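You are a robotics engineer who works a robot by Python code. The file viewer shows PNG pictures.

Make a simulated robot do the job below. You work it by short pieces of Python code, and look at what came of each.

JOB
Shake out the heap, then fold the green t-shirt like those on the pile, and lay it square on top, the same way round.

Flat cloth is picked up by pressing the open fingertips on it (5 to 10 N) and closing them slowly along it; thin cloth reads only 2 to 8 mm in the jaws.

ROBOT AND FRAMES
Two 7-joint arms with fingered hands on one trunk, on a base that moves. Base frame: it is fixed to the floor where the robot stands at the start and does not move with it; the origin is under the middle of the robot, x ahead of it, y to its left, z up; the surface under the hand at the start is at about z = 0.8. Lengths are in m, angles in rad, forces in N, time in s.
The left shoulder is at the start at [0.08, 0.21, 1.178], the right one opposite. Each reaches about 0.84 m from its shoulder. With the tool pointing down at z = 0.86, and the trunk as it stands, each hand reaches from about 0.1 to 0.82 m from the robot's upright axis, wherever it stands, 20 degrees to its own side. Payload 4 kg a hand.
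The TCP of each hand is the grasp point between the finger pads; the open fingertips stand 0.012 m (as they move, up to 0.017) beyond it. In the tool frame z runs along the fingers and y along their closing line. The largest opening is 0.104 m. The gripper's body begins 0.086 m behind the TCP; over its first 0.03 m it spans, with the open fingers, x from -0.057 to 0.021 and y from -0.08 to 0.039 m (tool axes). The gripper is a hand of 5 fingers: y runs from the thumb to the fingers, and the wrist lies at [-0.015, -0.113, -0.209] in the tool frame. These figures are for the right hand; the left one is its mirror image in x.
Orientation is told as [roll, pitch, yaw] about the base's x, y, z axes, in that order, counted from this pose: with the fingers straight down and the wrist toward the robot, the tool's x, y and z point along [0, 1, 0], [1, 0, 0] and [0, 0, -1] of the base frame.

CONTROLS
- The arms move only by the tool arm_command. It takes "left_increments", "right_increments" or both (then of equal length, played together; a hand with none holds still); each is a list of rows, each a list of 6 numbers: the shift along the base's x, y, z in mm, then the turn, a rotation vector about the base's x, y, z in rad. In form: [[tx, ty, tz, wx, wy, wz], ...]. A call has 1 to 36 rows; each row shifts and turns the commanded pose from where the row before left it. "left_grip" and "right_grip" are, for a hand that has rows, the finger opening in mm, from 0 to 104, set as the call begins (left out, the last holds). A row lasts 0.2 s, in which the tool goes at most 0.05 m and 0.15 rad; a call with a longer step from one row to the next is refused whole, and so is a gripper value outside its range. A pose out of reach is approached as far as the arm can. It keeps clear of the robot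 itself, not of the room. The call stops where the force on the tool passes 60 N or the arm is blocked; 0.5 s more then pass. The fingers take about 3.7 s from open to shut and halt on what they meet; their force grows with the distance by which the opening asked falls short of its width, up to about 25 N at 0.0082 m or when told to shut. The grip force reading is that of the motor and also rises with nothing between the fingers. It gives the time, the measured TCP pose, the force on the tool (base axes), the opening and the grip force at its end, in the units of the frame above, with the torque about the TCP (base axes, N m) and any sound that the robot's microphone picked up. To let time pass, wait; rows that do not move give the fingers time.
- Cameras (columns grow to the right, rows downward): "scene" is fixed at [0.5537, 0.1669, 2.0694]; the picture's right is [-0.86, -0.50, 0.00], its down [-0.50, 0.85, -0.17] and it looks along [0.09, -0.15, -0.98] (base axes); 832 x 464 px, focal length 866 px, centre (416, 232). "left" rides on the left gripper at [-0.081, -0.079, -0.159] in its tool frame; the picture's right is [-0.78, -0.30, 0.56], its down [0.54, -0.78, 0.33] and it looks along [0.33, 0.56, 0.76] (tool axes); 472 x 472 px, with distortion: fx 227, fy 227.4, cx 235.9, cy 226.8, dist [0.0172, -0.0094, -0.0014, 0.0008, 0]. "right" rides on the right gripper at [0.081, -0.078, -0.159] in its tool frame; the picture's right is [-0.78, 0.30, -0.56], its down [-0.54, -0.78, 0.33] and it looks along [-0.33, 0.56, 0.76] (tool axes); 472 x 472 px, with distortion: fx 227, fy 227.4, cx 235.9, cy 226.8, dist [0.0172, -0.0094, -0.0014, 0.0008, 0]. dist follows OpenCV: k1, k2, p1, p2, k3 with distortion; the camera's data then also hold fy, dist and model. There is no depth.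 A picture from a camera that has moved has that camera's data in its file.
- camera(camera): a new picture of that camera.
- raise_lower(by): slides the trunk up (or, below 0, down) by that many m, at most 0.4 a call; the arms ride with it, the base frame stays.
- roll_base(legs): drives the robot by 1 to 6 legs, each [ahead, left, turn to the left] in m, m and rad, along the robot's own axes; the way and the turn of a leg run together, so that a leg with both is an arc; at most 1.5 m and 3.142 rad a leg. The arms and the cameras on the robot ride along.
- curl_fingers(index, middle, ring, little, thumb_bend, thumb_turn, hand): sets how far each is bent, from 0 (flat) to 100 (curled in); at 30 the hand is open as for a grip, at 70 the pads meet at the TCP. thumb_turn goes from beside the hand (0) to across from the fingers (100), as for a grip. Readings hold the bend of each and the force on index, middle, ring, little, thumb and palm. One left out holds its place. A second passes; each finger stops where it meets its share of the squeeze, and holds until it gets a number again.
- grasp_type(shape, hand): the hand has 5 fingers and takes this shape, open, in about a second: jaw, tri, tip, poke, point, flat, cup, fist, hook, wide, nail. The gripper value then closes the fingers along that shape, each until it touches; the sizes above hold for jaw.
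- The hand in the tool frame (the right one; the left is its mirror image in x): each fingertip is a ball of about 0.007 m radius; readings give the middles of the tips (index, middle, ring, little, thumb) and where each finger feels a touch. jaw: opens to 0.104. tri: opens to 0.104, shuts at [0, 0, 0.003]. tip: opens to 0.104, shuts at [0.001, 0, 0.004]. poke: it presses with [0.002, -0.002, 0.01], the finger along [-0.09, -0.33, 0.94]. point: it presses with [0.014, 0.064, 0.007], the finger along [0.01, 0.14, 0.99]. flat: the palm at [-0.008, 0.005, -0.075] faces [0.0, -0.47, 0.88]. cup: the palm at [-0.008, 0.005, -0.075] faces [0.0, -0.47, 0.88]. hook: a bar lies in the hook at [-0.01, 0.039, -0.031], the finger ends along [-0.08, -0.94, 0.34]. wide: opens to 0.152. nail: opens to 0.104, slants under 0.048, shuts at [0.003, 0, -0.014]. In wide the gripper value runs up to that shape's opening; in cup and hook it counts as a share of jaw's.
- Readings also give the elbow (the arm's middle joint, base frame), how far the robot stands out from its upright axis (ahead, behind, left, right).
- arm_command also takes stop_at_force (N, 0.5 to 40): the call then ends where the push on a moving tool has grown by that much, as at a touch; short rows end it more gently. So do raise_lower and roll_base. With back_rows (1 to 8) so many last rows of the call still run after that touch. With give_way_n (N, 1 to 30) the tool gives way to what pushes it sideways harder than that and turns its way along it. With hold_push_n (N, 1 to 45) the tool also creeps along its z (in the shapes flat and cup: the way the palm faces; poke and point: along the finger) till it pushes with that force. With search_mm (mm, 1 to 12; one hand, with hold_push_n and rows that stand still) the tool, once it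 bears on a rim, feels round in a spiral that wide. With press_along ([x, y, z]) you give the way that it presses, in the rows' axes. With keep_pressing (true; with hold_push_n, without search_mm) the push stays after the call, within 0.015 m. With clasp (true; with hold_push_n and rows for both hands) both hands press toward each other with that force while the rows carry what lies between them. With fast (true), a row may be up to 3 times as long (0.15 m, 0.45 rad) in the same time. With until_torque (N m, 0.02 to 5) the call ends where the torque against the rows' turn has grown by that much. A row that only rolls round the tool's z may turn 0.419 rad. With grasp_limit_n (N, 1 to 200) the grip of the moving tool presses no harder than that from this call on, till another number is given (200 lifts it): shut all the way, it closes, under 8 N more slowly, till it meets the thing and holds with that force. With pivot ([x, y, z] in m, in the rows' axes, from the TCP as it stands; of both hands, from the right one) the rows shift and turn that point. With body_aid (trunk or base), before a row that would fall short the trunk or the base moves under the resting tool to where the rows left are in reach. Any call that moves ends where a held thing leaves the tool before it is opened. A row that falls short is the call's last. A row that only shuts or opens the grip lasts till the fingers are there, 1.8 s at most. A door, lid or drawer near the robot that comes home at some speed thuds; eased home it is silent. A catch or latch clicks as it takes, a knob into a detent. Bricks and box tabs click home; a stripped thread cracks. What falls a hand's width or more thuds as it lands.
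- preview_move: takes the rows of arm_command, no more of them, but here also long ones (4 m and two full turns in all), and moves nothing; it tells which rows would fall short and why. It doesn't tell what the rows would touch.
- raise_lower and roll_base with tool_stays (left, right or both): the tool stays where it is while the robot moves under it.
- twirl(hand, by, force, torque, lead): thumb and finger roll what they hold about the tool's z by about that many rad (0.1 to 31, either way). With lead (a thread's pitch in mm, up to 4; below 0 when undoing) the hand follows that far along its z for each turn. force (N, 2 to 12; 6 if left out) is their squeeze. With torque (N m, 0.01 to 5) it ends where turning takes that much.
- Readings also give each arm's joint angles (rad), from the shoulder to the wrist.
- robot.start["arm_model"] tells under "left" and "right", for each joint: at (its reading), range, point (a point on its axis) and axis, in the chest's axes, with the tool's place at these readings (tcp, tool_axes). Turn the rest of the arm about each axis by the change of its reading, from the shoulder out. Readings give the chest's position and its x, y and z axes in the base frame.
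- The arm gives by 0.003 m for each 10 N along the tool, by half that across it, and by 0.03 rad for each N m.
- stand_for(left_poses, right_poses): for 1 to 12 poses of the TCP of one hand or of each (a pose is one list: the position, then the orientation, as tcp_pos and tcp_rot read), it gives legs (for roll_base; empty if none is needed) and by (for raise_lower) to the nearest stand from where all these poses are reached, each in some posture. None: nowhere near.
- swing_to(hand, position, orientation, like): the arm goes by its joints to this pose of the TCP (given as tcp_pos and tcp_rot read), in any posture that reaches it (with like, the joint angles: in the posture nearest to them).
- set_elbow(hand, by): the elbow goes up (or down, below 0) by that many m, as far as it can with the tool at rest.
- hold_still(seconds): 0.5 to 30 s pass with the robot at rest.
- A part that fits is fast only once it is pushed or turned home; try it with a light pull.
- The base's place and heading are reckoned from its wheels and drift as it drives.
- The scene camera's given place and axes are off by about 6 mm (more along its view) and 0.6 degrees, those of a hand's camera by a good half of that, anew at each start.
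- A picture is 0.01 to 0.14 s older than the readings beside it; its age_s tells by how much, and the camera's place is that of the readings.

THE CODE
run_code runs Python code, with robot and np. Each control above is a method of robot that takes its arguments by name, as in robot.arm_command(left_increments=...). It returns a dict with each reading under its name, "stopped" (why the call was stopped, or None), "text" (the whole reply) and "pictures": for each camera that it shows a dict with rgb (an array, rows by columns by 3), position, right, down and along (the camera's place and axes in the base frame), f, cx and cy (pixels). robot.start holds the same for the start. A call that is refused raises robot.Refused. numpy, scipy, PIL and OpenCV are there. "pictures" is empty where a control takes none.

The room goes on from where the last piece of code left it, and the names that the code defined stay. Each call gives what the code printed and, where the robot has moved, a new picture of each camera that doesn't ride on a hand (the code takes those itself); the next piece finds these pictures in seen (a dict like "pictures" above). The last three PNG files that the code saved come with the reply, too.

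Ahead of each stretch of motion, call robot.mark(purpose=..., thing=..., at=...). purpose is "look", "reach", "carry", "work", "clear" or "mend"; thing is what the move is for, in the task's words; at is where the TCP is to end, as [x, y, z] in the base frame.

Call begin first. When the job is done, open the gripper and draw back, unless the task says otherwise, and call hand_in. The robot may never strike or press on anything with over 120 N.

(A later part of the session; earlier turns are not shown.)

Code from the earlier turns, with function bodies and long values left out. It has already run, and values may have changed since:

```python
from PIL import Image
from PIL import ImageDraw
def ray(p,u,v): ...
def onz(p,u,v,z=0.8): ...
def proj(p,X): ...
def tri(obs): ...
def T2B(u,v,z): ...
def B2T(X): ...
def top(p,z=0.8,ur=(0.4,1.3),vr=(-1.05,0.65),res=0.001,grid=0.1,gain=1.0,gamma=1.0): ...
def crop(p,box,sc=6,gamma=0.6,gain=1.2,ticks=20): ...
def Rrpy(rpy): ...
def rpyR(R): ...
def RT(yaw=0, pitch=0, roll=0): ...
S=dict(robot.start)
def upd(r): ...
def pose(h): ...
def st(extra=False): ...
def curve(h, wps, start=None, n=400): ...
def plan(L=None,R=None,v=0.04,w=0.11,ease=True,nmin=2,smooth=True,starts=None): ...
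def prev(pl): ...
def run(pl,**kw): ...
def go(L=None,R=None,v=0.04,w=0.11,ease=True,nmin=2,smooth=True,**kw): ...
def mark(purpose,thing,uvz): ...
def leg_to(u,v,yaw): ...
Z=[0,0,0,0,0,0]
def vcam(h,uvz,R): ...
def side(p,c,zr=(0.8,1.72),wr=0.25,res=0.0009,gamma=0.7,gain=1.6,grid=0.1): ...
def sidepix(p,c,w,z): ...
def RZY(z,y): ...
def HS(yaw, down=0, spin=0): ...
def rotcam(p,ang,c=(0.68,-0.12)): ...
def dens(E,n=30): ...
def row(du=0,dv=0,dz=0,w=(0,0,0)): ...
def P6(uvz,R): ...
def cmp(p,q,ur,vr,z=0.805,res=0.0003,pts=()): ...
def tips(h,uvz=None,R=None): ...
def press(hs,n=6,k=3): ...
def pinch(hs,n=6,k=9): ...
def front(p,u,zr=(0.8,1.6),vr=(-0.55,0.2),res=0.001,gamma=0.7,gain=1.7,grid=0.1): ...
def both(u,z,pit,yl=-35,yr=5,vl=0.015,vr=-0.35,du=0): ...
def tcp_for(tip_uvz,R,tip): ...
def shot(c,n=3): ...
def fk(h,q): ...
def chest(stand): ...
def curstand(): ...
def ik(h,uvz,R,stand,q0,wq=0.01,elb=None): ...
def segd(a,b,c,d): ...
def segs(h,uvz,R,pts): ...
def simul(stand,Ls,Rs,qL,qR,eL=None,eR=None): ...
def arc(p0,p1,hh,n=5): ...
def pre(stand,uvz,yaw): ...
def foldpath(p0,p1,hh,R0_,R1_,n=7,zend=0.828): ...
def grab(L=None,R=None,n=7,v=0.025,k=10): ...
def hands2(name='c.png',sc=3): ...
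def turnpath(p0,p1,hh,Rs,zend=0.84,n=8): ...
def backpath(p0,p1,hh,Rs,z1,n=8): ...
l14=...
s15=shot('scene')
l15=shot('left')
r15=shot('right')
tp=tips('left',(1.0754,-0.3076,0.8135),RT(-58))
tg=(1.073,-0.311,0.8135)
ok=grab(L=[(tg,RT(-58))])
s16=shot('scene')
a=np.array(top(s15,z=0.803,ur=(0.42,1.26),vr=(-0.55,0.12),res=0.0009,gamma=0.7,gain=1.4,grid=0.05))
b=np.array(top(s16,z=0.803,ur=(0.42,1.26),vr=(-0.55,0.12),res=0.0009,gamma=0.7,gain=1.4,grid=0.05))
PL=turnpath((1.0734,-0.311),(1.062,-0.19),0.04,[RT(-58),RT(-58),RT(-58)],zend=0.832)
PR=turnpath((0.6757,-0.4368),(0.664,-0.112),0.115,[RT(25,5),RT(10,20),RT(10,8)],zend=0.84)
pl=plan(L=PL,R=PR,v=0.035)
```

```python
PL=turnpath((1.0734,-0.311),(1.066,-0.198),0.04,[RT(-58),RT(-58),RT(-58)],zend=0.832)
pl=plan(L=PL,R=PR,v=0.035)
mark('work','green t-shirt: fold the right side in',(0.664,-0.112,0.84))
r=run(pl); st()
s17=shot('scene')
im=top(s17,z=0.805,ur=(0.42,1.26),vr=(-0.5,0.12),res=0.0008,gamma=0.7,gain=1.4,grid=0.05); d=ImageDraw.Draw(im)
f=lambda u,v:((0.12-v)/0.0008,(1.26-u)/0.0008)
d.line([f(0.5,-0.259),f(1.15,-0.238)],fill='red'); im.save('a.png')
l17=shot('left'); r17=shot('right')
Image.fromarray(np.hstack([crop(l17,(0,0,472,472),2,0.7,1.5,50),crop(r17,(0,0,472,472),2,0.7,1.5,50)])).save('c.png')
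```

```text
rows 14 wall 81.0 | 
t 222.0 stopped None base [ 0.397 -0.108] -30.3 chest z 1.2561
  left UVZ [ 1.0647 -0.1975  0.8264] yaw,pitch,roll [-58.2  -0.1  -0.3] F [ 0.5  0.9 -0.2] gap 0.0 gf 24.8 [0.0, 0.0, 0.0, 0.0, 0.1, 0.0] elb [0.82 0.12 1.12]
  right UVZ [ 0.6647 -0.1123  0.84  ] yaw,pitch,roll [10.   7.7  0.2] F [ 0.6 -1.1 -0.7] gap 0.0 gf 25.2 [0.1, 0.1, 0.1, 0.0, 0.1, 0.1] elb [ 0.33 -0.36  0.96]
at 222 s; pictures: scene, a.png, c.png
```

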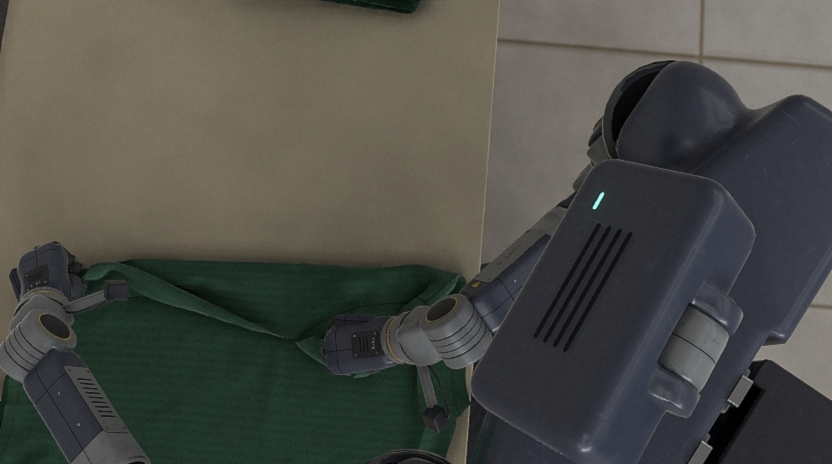

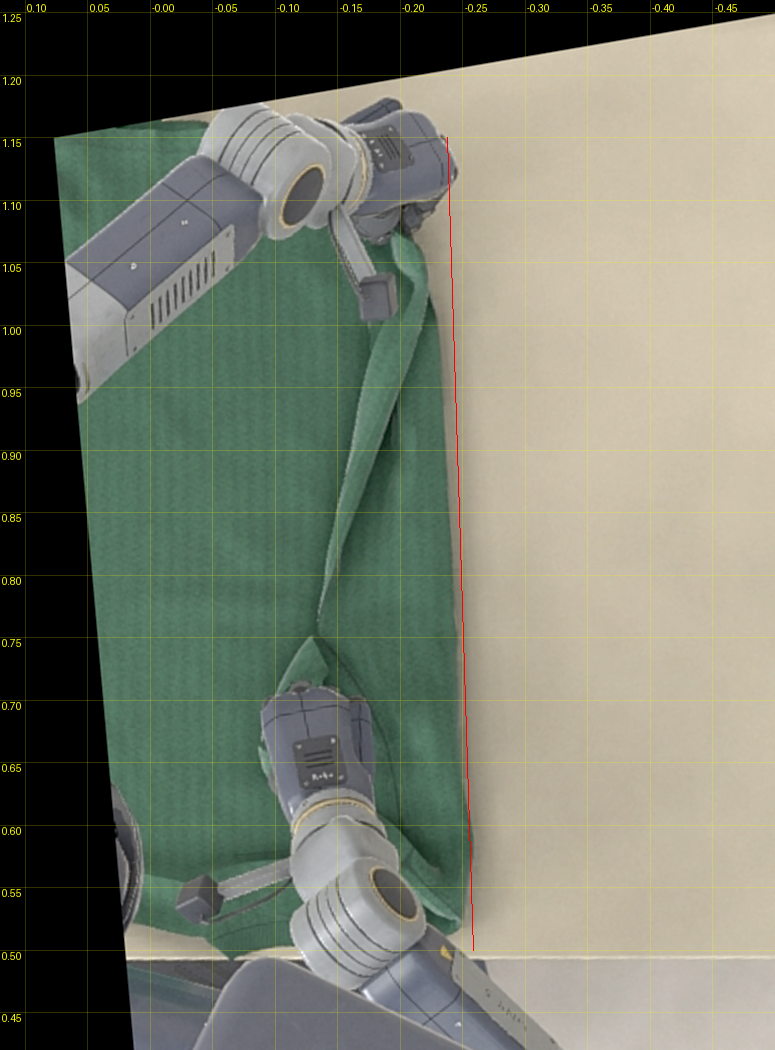

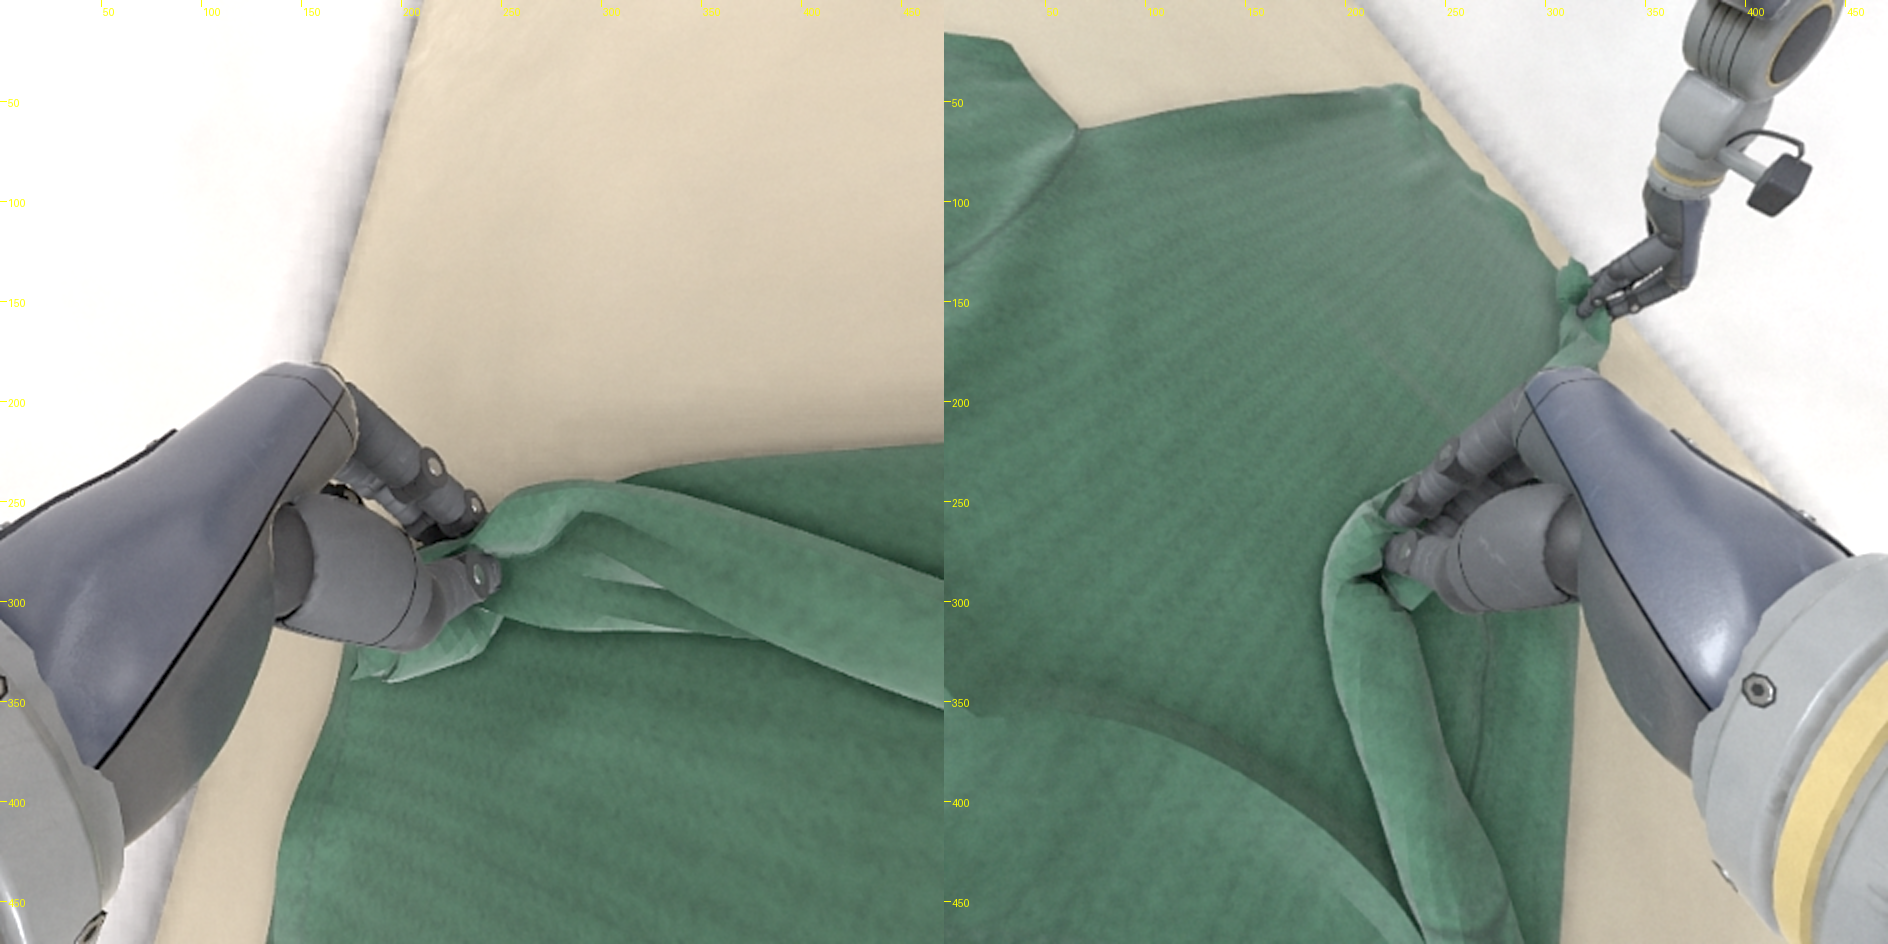

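```python
a=np.array(top(l17,z=0.81,ur=(0.9,1.2),vr=(-0.3,-0.05),res=0.0004,gamma=0.7,gain=1.6,grid=0.02)); b=np.array(top(s17,z=0.81,ur=(0.9,1.2),vr=(-0.3,-0.05),res=0.0004,gamma=0.6,gain=1.6,grid=0.02))
Image.fromarray(np.hstack([a,b])).save('a.png')
crop(r17,(270,100,370,200),9,0.7,1.5,10).save('b.png')
top(r17,z=0.805,ur=(0.45,1.25),vr=(-0.35,0.35),res=0.0008,gamma=0.7,gain=1.5,grid=0.05).save('c.png')
```

```text
at 222 s; pictures: a.png, b.png, c.png
```

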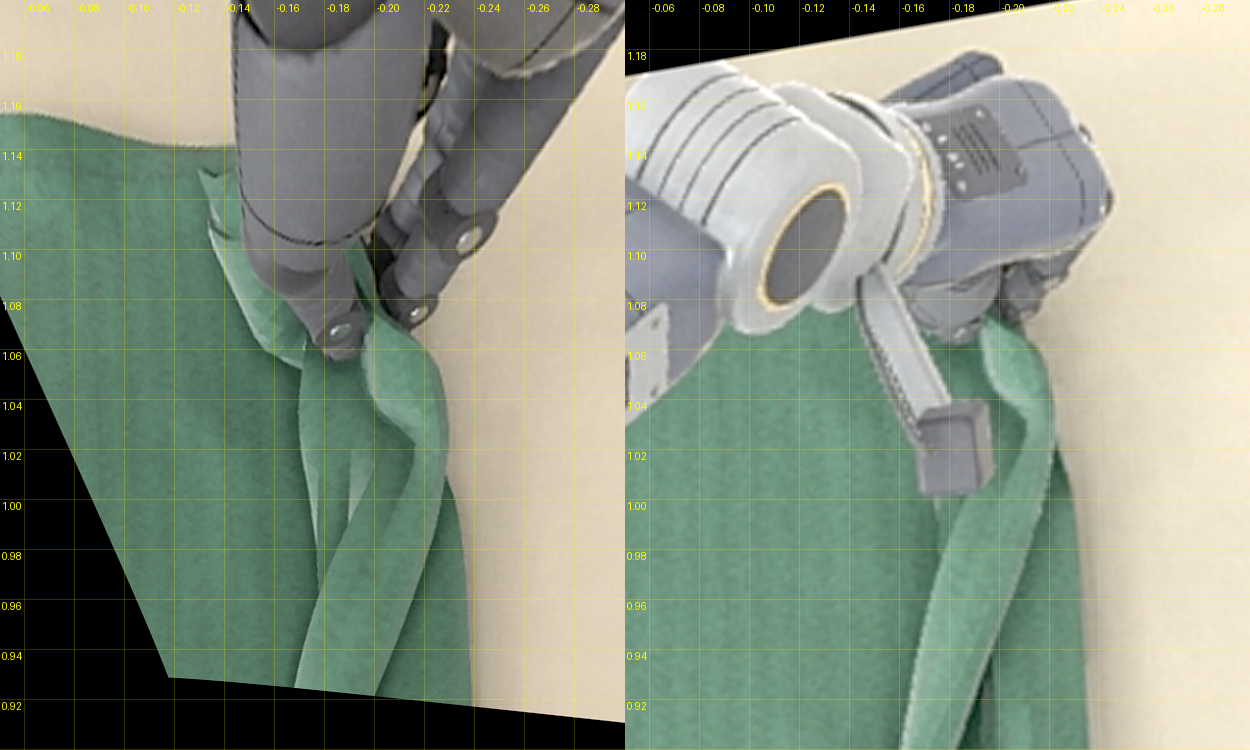

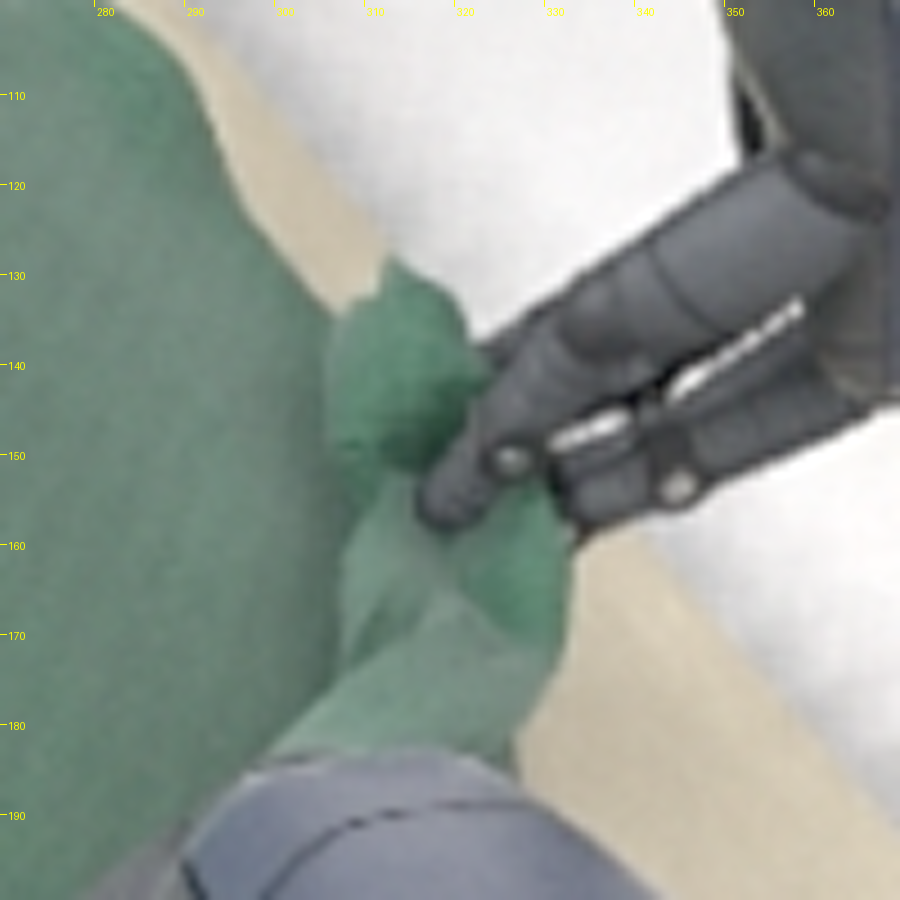

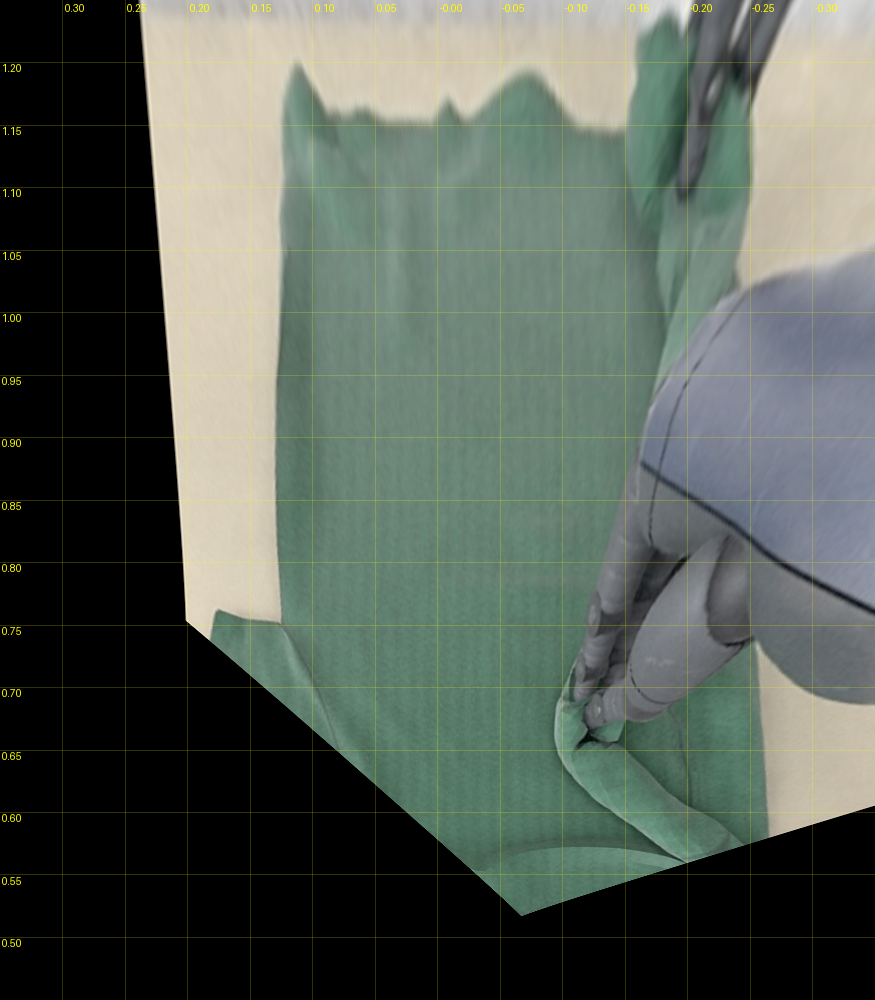

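```python
for R_ in [RT(-58,40),RT(-70,40),RT(-70,50)]:
    pl=plan(L=[((1.068,-0.168,0.842),R_)],v=0.03); prev(pl)
    q,e,pts=ik('left',(1.068,-0.168,0.842),R_,curstand(),np.array(S['left_joint angles'])); print(np.round(q,2),e,np.round(pts[3],2),np.round(pts[5],2))
```

```text
PREVIEW every row is in reach
left fingertips at the last pose, as now bent (base frame): [[1.038, 0.295, 0.841], [1.049, 0.31, 0.842], [1.054, 0.326, 0.842], [1.055, 0.342, 0.852], [1.032, 0.307, 0.832]]
[ 1.04  0.52 -0.99  0.97  1.97 -0.71 -1.72] 9.680916024791497e-06 [0.68 0.12 0.99] [0.96 0.03 0.93]
PREVIEW every row is in reach
left fingertips at the last pose, as now bent (base frame): [[1.036, 0.295, 0.84], [1.051, 0.307, 0.842], [1.058, 0.322, 0.841], [1.063, 0.337, 0.852], [1.033, 0.308, 0.832]]
[ 0.92  0.67 -0.94  0.73  2.08 -0.97 -1.83] 1.1705424528356325e-05 [0.73 0.12 1.01] [1.01 0.05 0.93]
PREVIEW every row is in reach
left fingertips at the last pose, as now bent (base frame): [[1.037, 0.294, 0.841], [1.051, 0.307, 0.843], [1.059, 0.322, 0.842], [1.062, 0.338, 0.851], [1.035, 0.306, 0.831]]
[ 0.83  0.66 -0.79  0.54  2.26 -1.13 -2.07] 1.7143488279575557e-05 [0.73 0.1  1.01] [1.   0.06 0.89]
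at 222 s; pictures: scene
```

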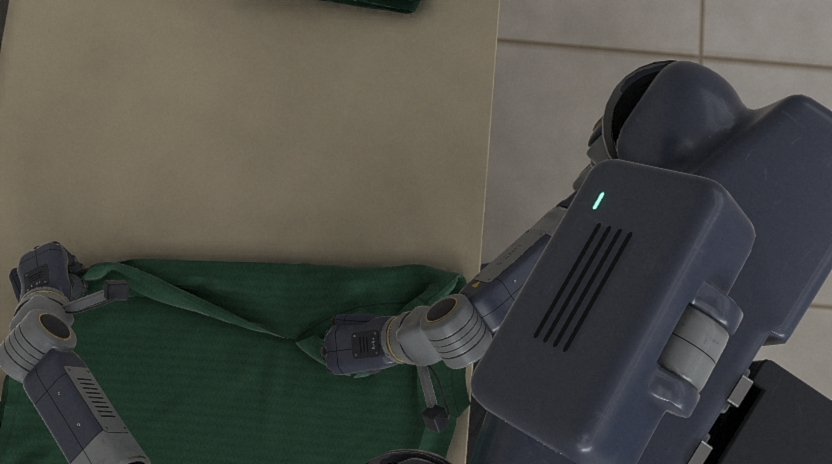

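```python
mark('work','green t-shirt: fold the right side in',(1.072,-0.17,0.843))
pl=plan(L=[((1.070,-0.195,0.852),RT(-63,28)),((1.072,-0.17,0.843),RT(-66,42))],v=0.03,w=0.12); r=prev(pl)
if 'every row' in r['text']:
    r=run(pl); st()
s18=shot('scene'); l18=shot('left'); r18=shot('right')
im=top(s18,z=0.805,ur=(0.42,1.26),vr=(-0.5,0.12),res=0.0008,gamma=0.7,gain=1.4,grid=0.05); d=ImageDraw.Draw(im)
d.line([f(0.5,-0.259),f(1.15,-0.238)],fill='red'); im.save('a.png')
Image.fromarray(np.hstack([crop(l18,(0,0,472,472),2,0.7,1.5,50),crop(r18,(236,50,393,207),6,0.7,1.5,50)[:] if False else np.array(crop(r18,(236,50,354,168),8,0.7,1.5,50))])).save('c.png')
```

```text
PREVIEW every row is in reach
left fingertips at the last pose, as now bent (base frame): [[1.041, 0.294, 0.842], [1.055, 0.308, 0.843], [1.062, 0.323, 0.843], [1.065, 0.339, 0.853], [1.038, 0.307, 0.833]]
rows 8 wall 43.3 | 
t 224.0 stopped None base [ 0.397 -0.108] -30.3 chest z 1.2561
  left UVZ [ 1.0721 -0.1705  0.8432] yaw,pitch,roll [-65.8  42.2  -0.2] F [-0.5 -0.5 -1. ] gap 0.0 gf 25.3 [0.0, 0.0, 0.0, 0.0, 0.1, 0.0] elb [0.71 0.12 1.01]
  right UVZ [ 0.6648 -0.1124  0.8399] yaw,pitch,roll [10.   7.7  0.1] F [ 0.7 -1.1 -0.7] gap 0.0 gf 25.2 [0.0, 0.1, 0.0, 0.0, 0.0, 0.0] elb [ 0.33 -0.36  0.96]
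at 224 s; pictures: scene, a.png, c.png
```

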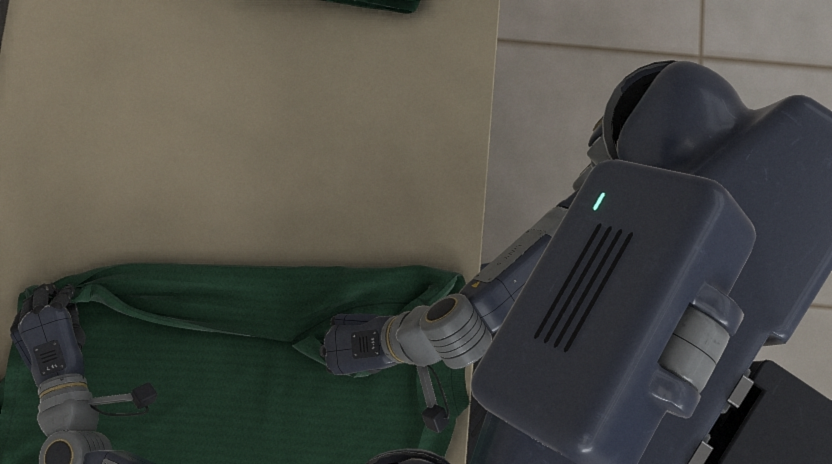

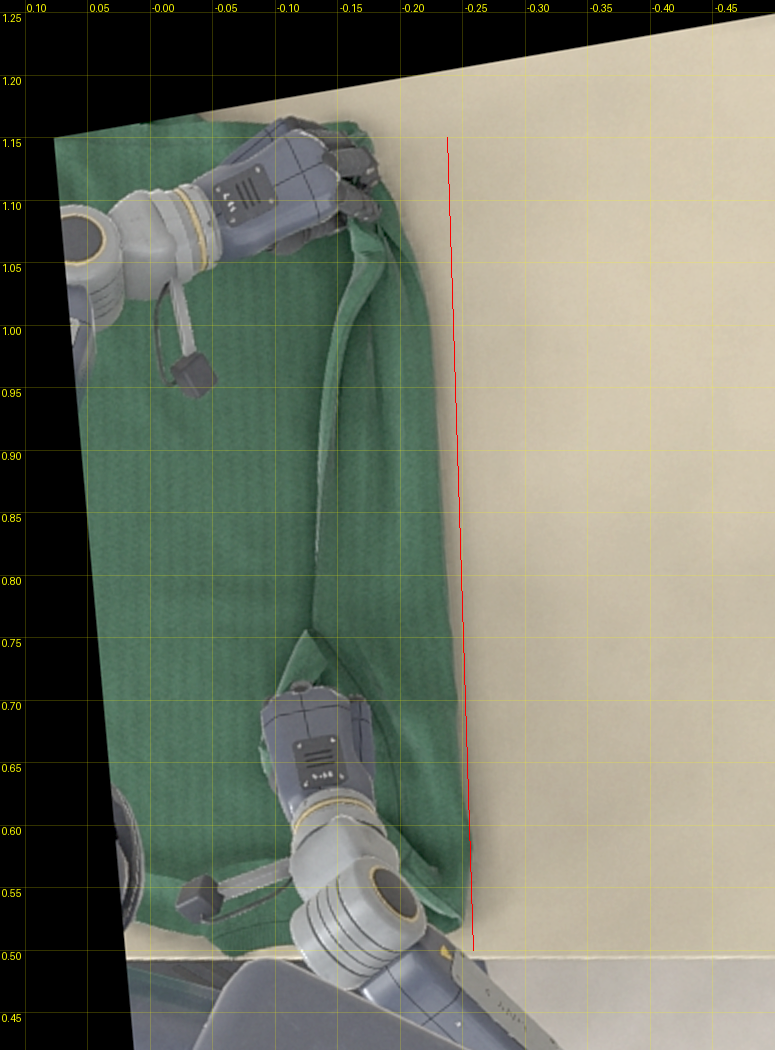

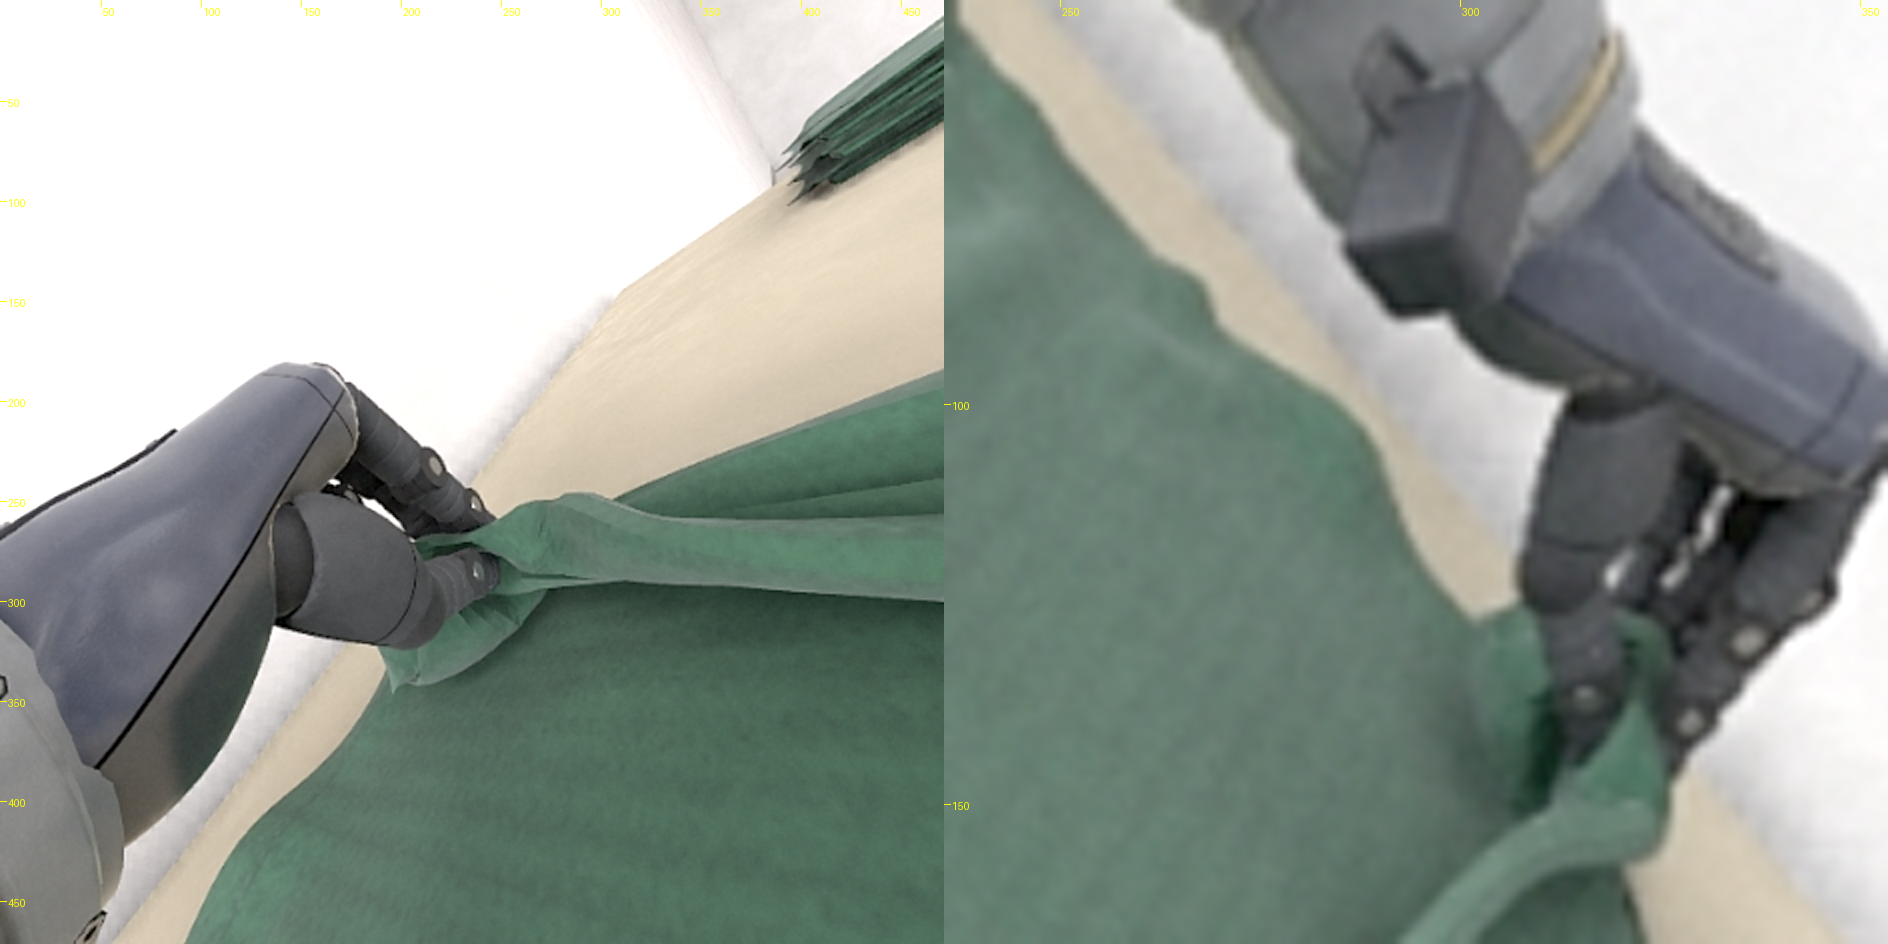

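```python
mark('work','green t-shirt: fold the right side in',(1.078,-0.19,0.84))
r=go(L=[((1.078,-0.19,0.839),RT(-66,42))],R=[((0.664,-0.112,0.83),RT(10,8))],v=0.012,nmin=2,ease=False)
print(r['stopped'])
mark('clear','green t-shirt',(1.07,-0.16,0.885))
r=run({'left_increments':[row(0,0,0.002)]*5,'right_increments':[Z]*5},left_grip=50,right_grip=56); st(True)
s19=shot('scene'); l19=shot('left'); r19=shot('right')
im=top(s19,z=0.805,ur=(0.42,1.26),vr=(-0.5,0.12),res=0.0008,gamma=0.7,gain=1.4,grid=0.05); d=ImageDraw.Draw(im)
d.line([f(0.5,-0.259),f(1.15,-0.238)],fill='red'); im.save('a.png')
Image.fromarray(np.hstack([crop(l19,(118,150,354,386),4,0.7,1.5,50),crop(r19,(140,110,376,346),4,0.7,1.5,50)])).save('c.png')
```

```text
rows 2 wall 14.3 | 
None
rows 5 wall 21.0 | 
t 226.3 stopped None base [ 0.397 -0.108] -30.3 chest z 1.2569
  left UVZ [ 1.0779 -0.19    0.8491] yaw,pitch,roll [-65.8  42.1  -0.2] F [ 0.3 -0.  -2. ] gap 0.0502 gf 0.1 [0.1, 0.0, 0.1, 0.0, 0.0, 0.0] elb [0.72 0.11 1.01]
    q [0.913, 0.653, -0.991, 0.784, 2.182, -0.84, -1.85] tips [[-0.0055, 0.0316, 0.004], [0.011, 0.0331, 0.0036], [0.0286, 0.0327, 0.0002], [0.0434, 0.0355, -0.0117], [-0.0005, -0.033, 0.0022]]
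  right UVZ [ 0.6633 -0.112   0.8299] yaw,pitch,roll [10.   8.1  0.1] F [ 1.3 -0.1  0.6] gap 0.0547 gf 0.2 [0.0, 0.0, 0.1, 0.1, 0.0, 0.0] elb [ 0.32 -0.37  0.96]
    q [-1.316, -0.106, -0.028, 1.813, -0.503, -1.084, 0.735] tips [[0.0054, 0.0353, 0.004], [-0.0104, 0.0356, 0.0039], [-0.0272, 0.0361, 0.0001], [-0.042, 0.0369, -0.012], [-0.0006, -0.0362, 0.0031]]
at 226 s; pictures: scene, a.png, c.png
```

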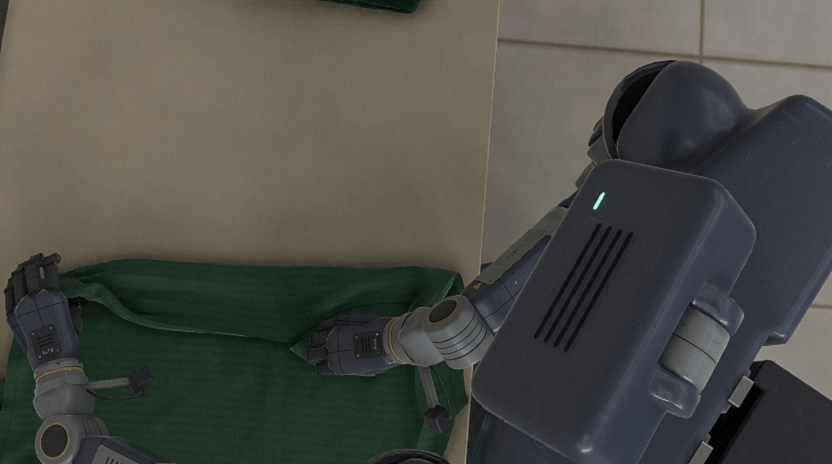

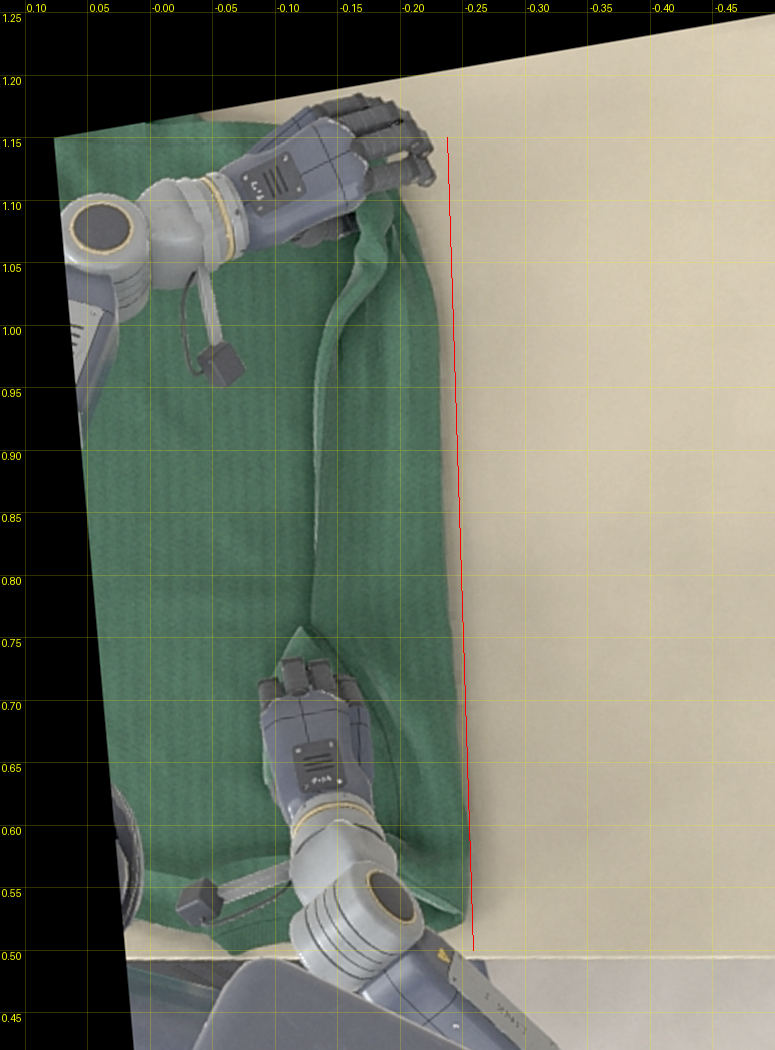

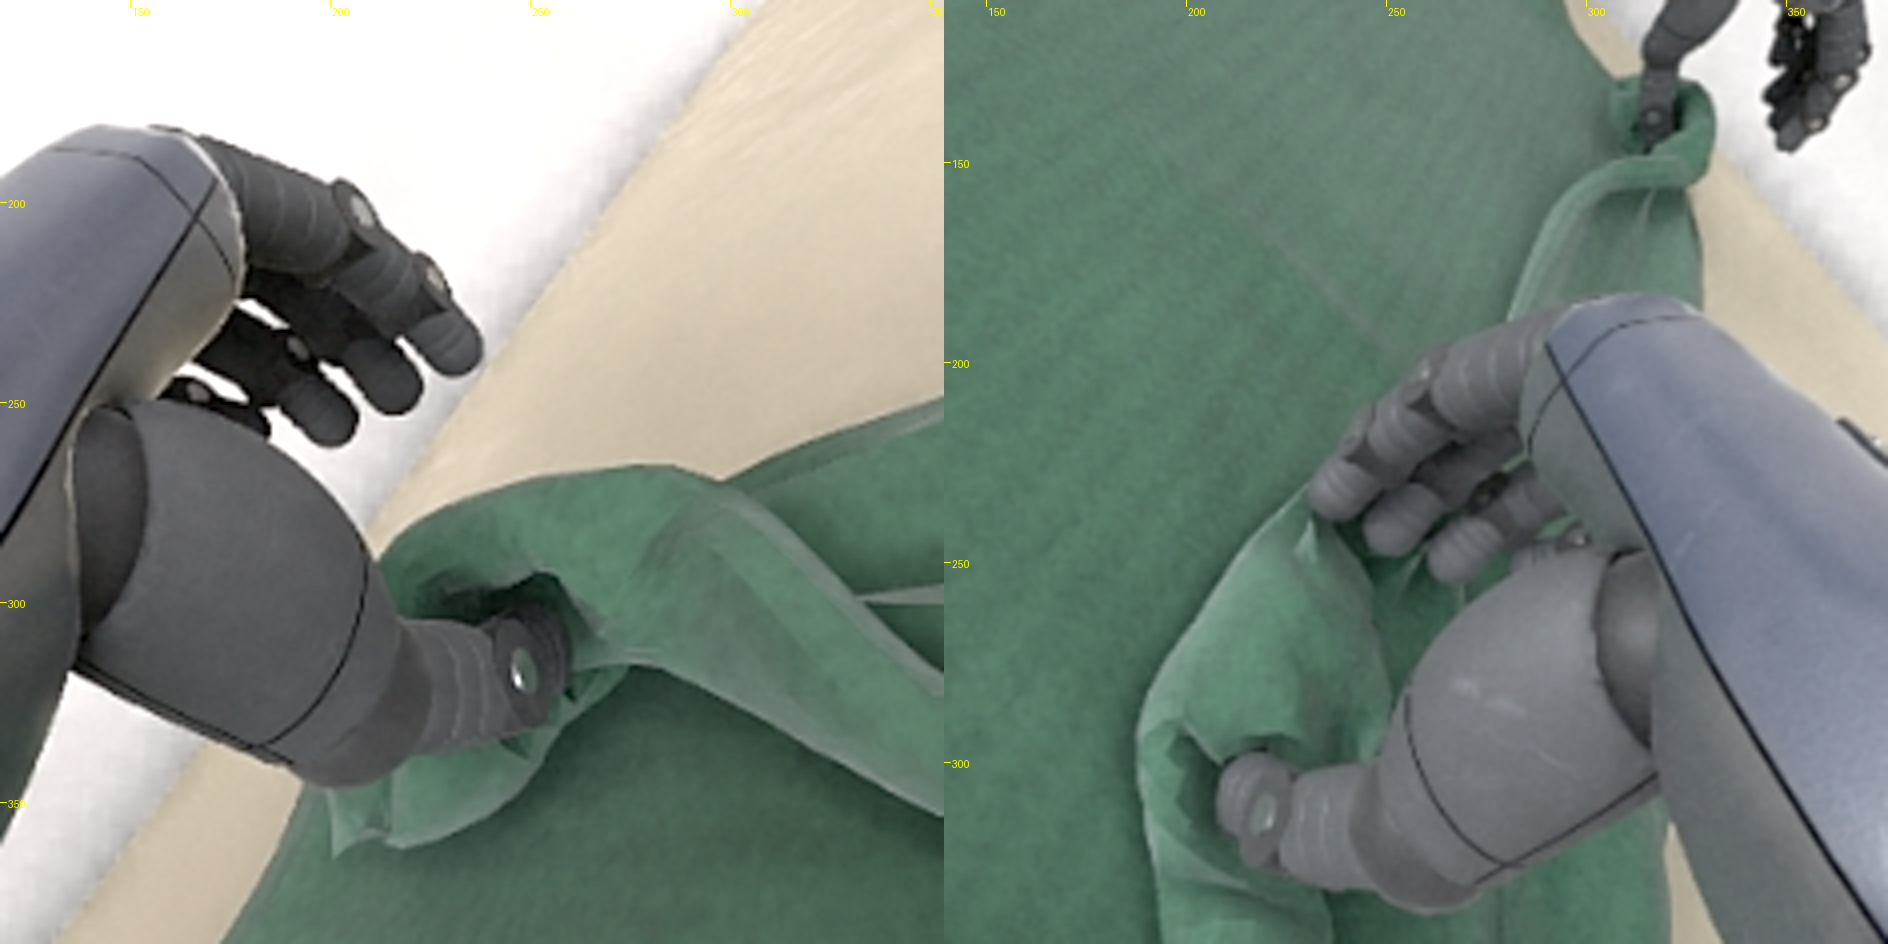

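```python
pl=plan(L=[((1.068,-0.165,0.872),RT(-66,40)),((1.062,-0.14,0.91),RT(-62,25))],R=[((0.66,-0.11,0.86),RT(10,8)),((0.655,-0.10,0.905),RT(10,8))],v=0.03); r=prev(pl)
if 'every row' in r['text']:
    r=run(pl); st()
s20=shot('scene'); l20=shot('left'); r20=shot('right')
im=top(s20,z=0.805,ur=(0.42,1.26),vr=(-0.5,0.12),res=0.0008,gamma=0.7,gain=1.4,grid=0.05); d=ImageDraw.Draw(im)
d.line([f(0.5,-0.259),f(1.15,-0.238)],fill='red'); im.save('a.png')
Image.fromarray(np.hstack([crop(l20,(158,158,472,472),3,0.7,1.5,50),crop(r20,(130,120,444,434),3,0.7,1.5,50)])).save('c.png')
```

```text
PREVIEW every row is in reach
left fingertips at the last pose, as now bent (base frame): [[1.042, 0.303, 0.92], [1.053, 0.316, 0.92], [1.061, 0.331, 0.924], [1.068, 0.344, 0.936], [0.998, 0.343, 0.893]]
right fingertips at the last pose, as now bent (base frame): [[0.661, 0.214, 0.906], [0.67, 0.2, 0.906], [0.681, 0.186, 0.91], [0.688, 0.175, 0.922], [0.606, 0.169, 0.897]]
rows 6 wall 15.1 | 
t 227.9 stopped None base [ 0.397 -0.108] -30.3 chest z 1.2562
  left UVZ [ 1.0628 -0.1395  0.9095] yaw,pitch,roll [-62.4  24.8   0.3] F [ 0.4 -0.6 -1.7] gap 0.0502 gf 0.1 [0.1, 0.0, 0.0, 0.0, 0.1, 0.0] elb [0.73 0.19 1.06]
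  right UVZ [ 0.655  -0.0998  0.905 ] yaw,pitch,roll [10.1  8.1  0.1] F [ 1.1 -0.7 -0.2] gap 0.0547 gf 0.2 [0.0, 0.1, 0.0, 0.1, 0.0, 0.0] elb [ 0.35 -0.35  0.96]
at 228 s; pictures: scene, a.png, c.png
```

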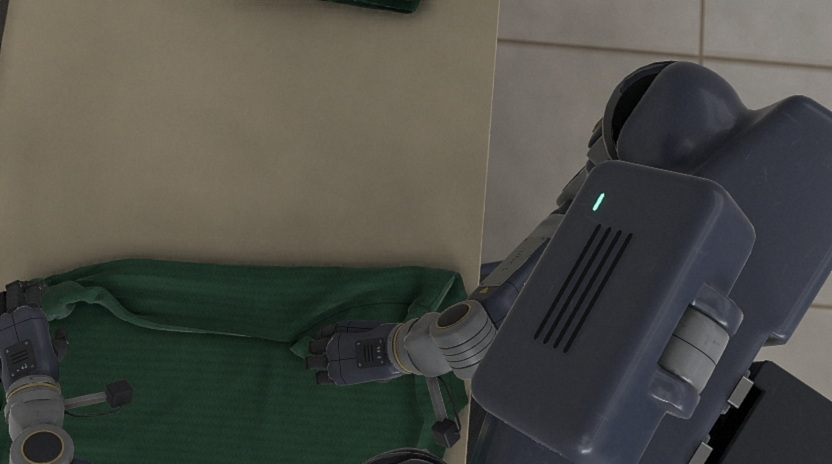

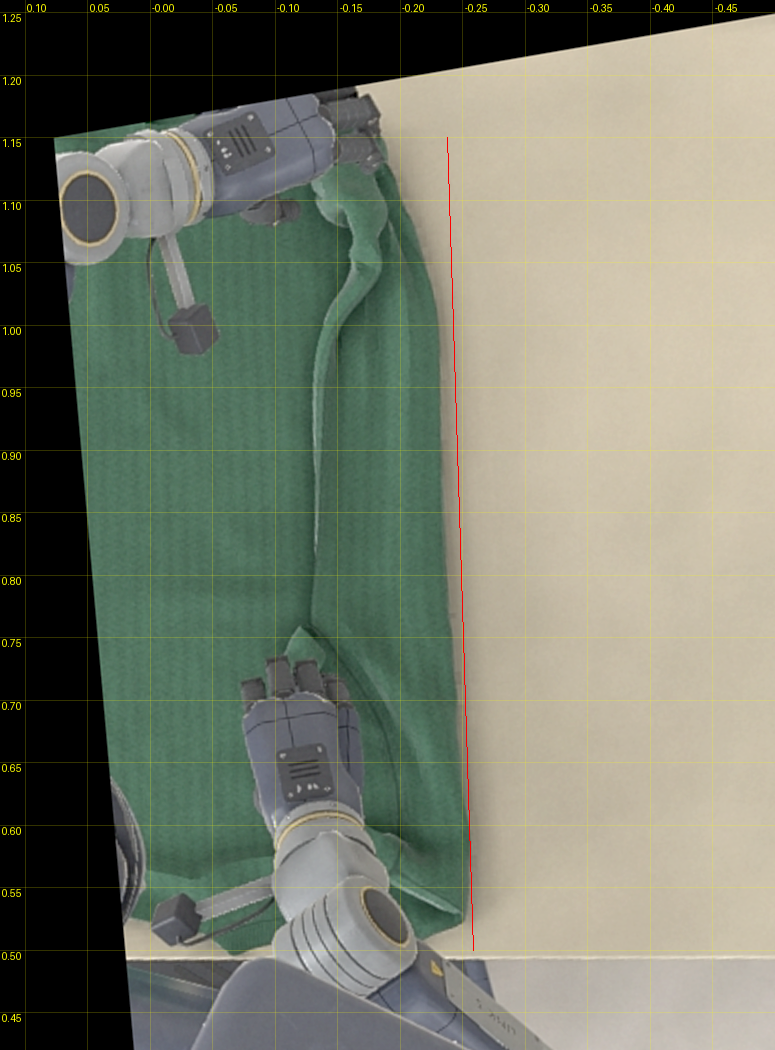

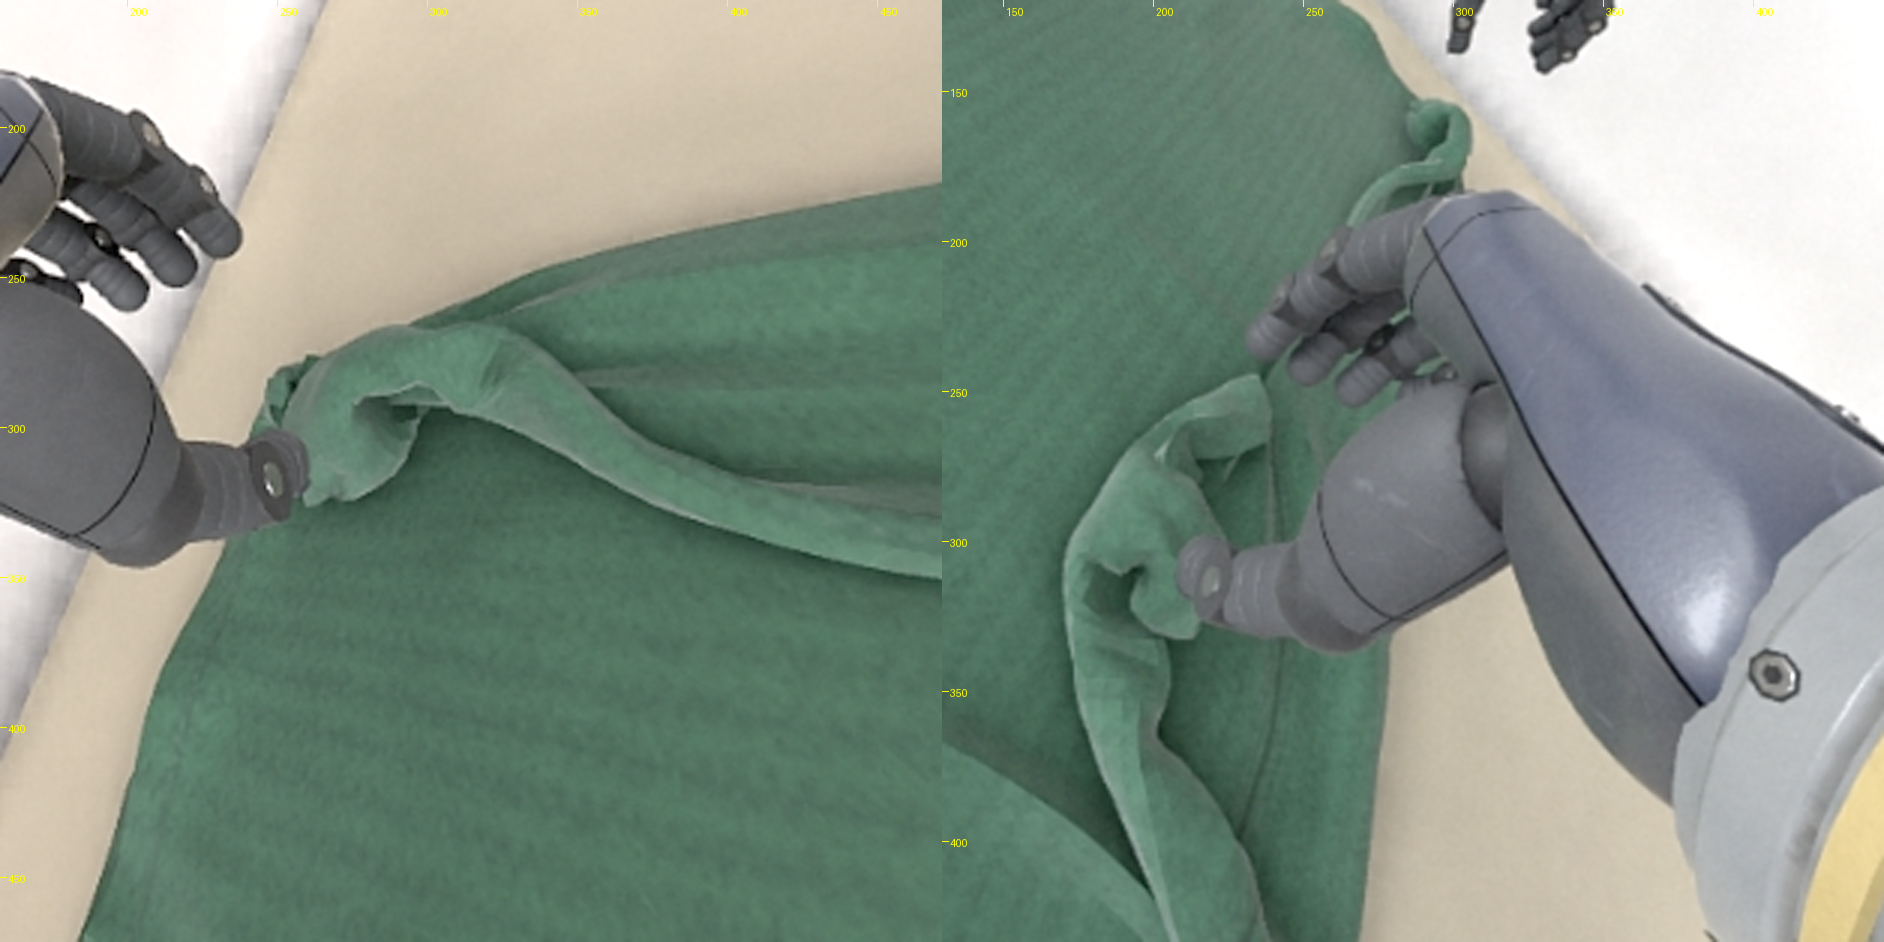

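```python
a=np.array(top(l20,z=0.82,ur=(0.92,1.2),vr=(-0.27,-0.05),res=0.00035,gamma=0.8,gain=1.7,grid=0.02)); b=np.array(top(s20,z=0.82,ur=(0.92,1.2),vr=(-0.27,-0.05),res=0.00035,gamma=0.7,gain=2.0,grid=0.02))
Image.fromarray(np.hstack([a,b])).save('a.png')
a=np.array(top(r20,z=0.82,ur=(0.5,0.8),vr=(-0.28,-0.04),res=0.00035,gamma=0.8,gain=1.7,grid=0.02)); b=np.array(top(s20,z=0.82,ur=(0.5,0.8),vr=(-0.28,-0.04),res=0.00035,gamma=0.7,gain=2.0,grid=0.02))
Image.fromarray(np.hstack([a,b])).save('b.png')
Image.fromarray(np.hstack([crop(r20,(255,140,325,210),12,0.8,1.7,10),crop(l20,(235,245,340,350),8,0.8,1.7,10)])).save('c.png')
print(B2T(l20['position']),B2T(r20['position']))
```

```text
[ 0.92653546 -0.05647445  1.0198    ] [ 0.54268439 -0.03819932  1.0503    ]
at 228 s; pictures: a.png, b.png, c.png
```

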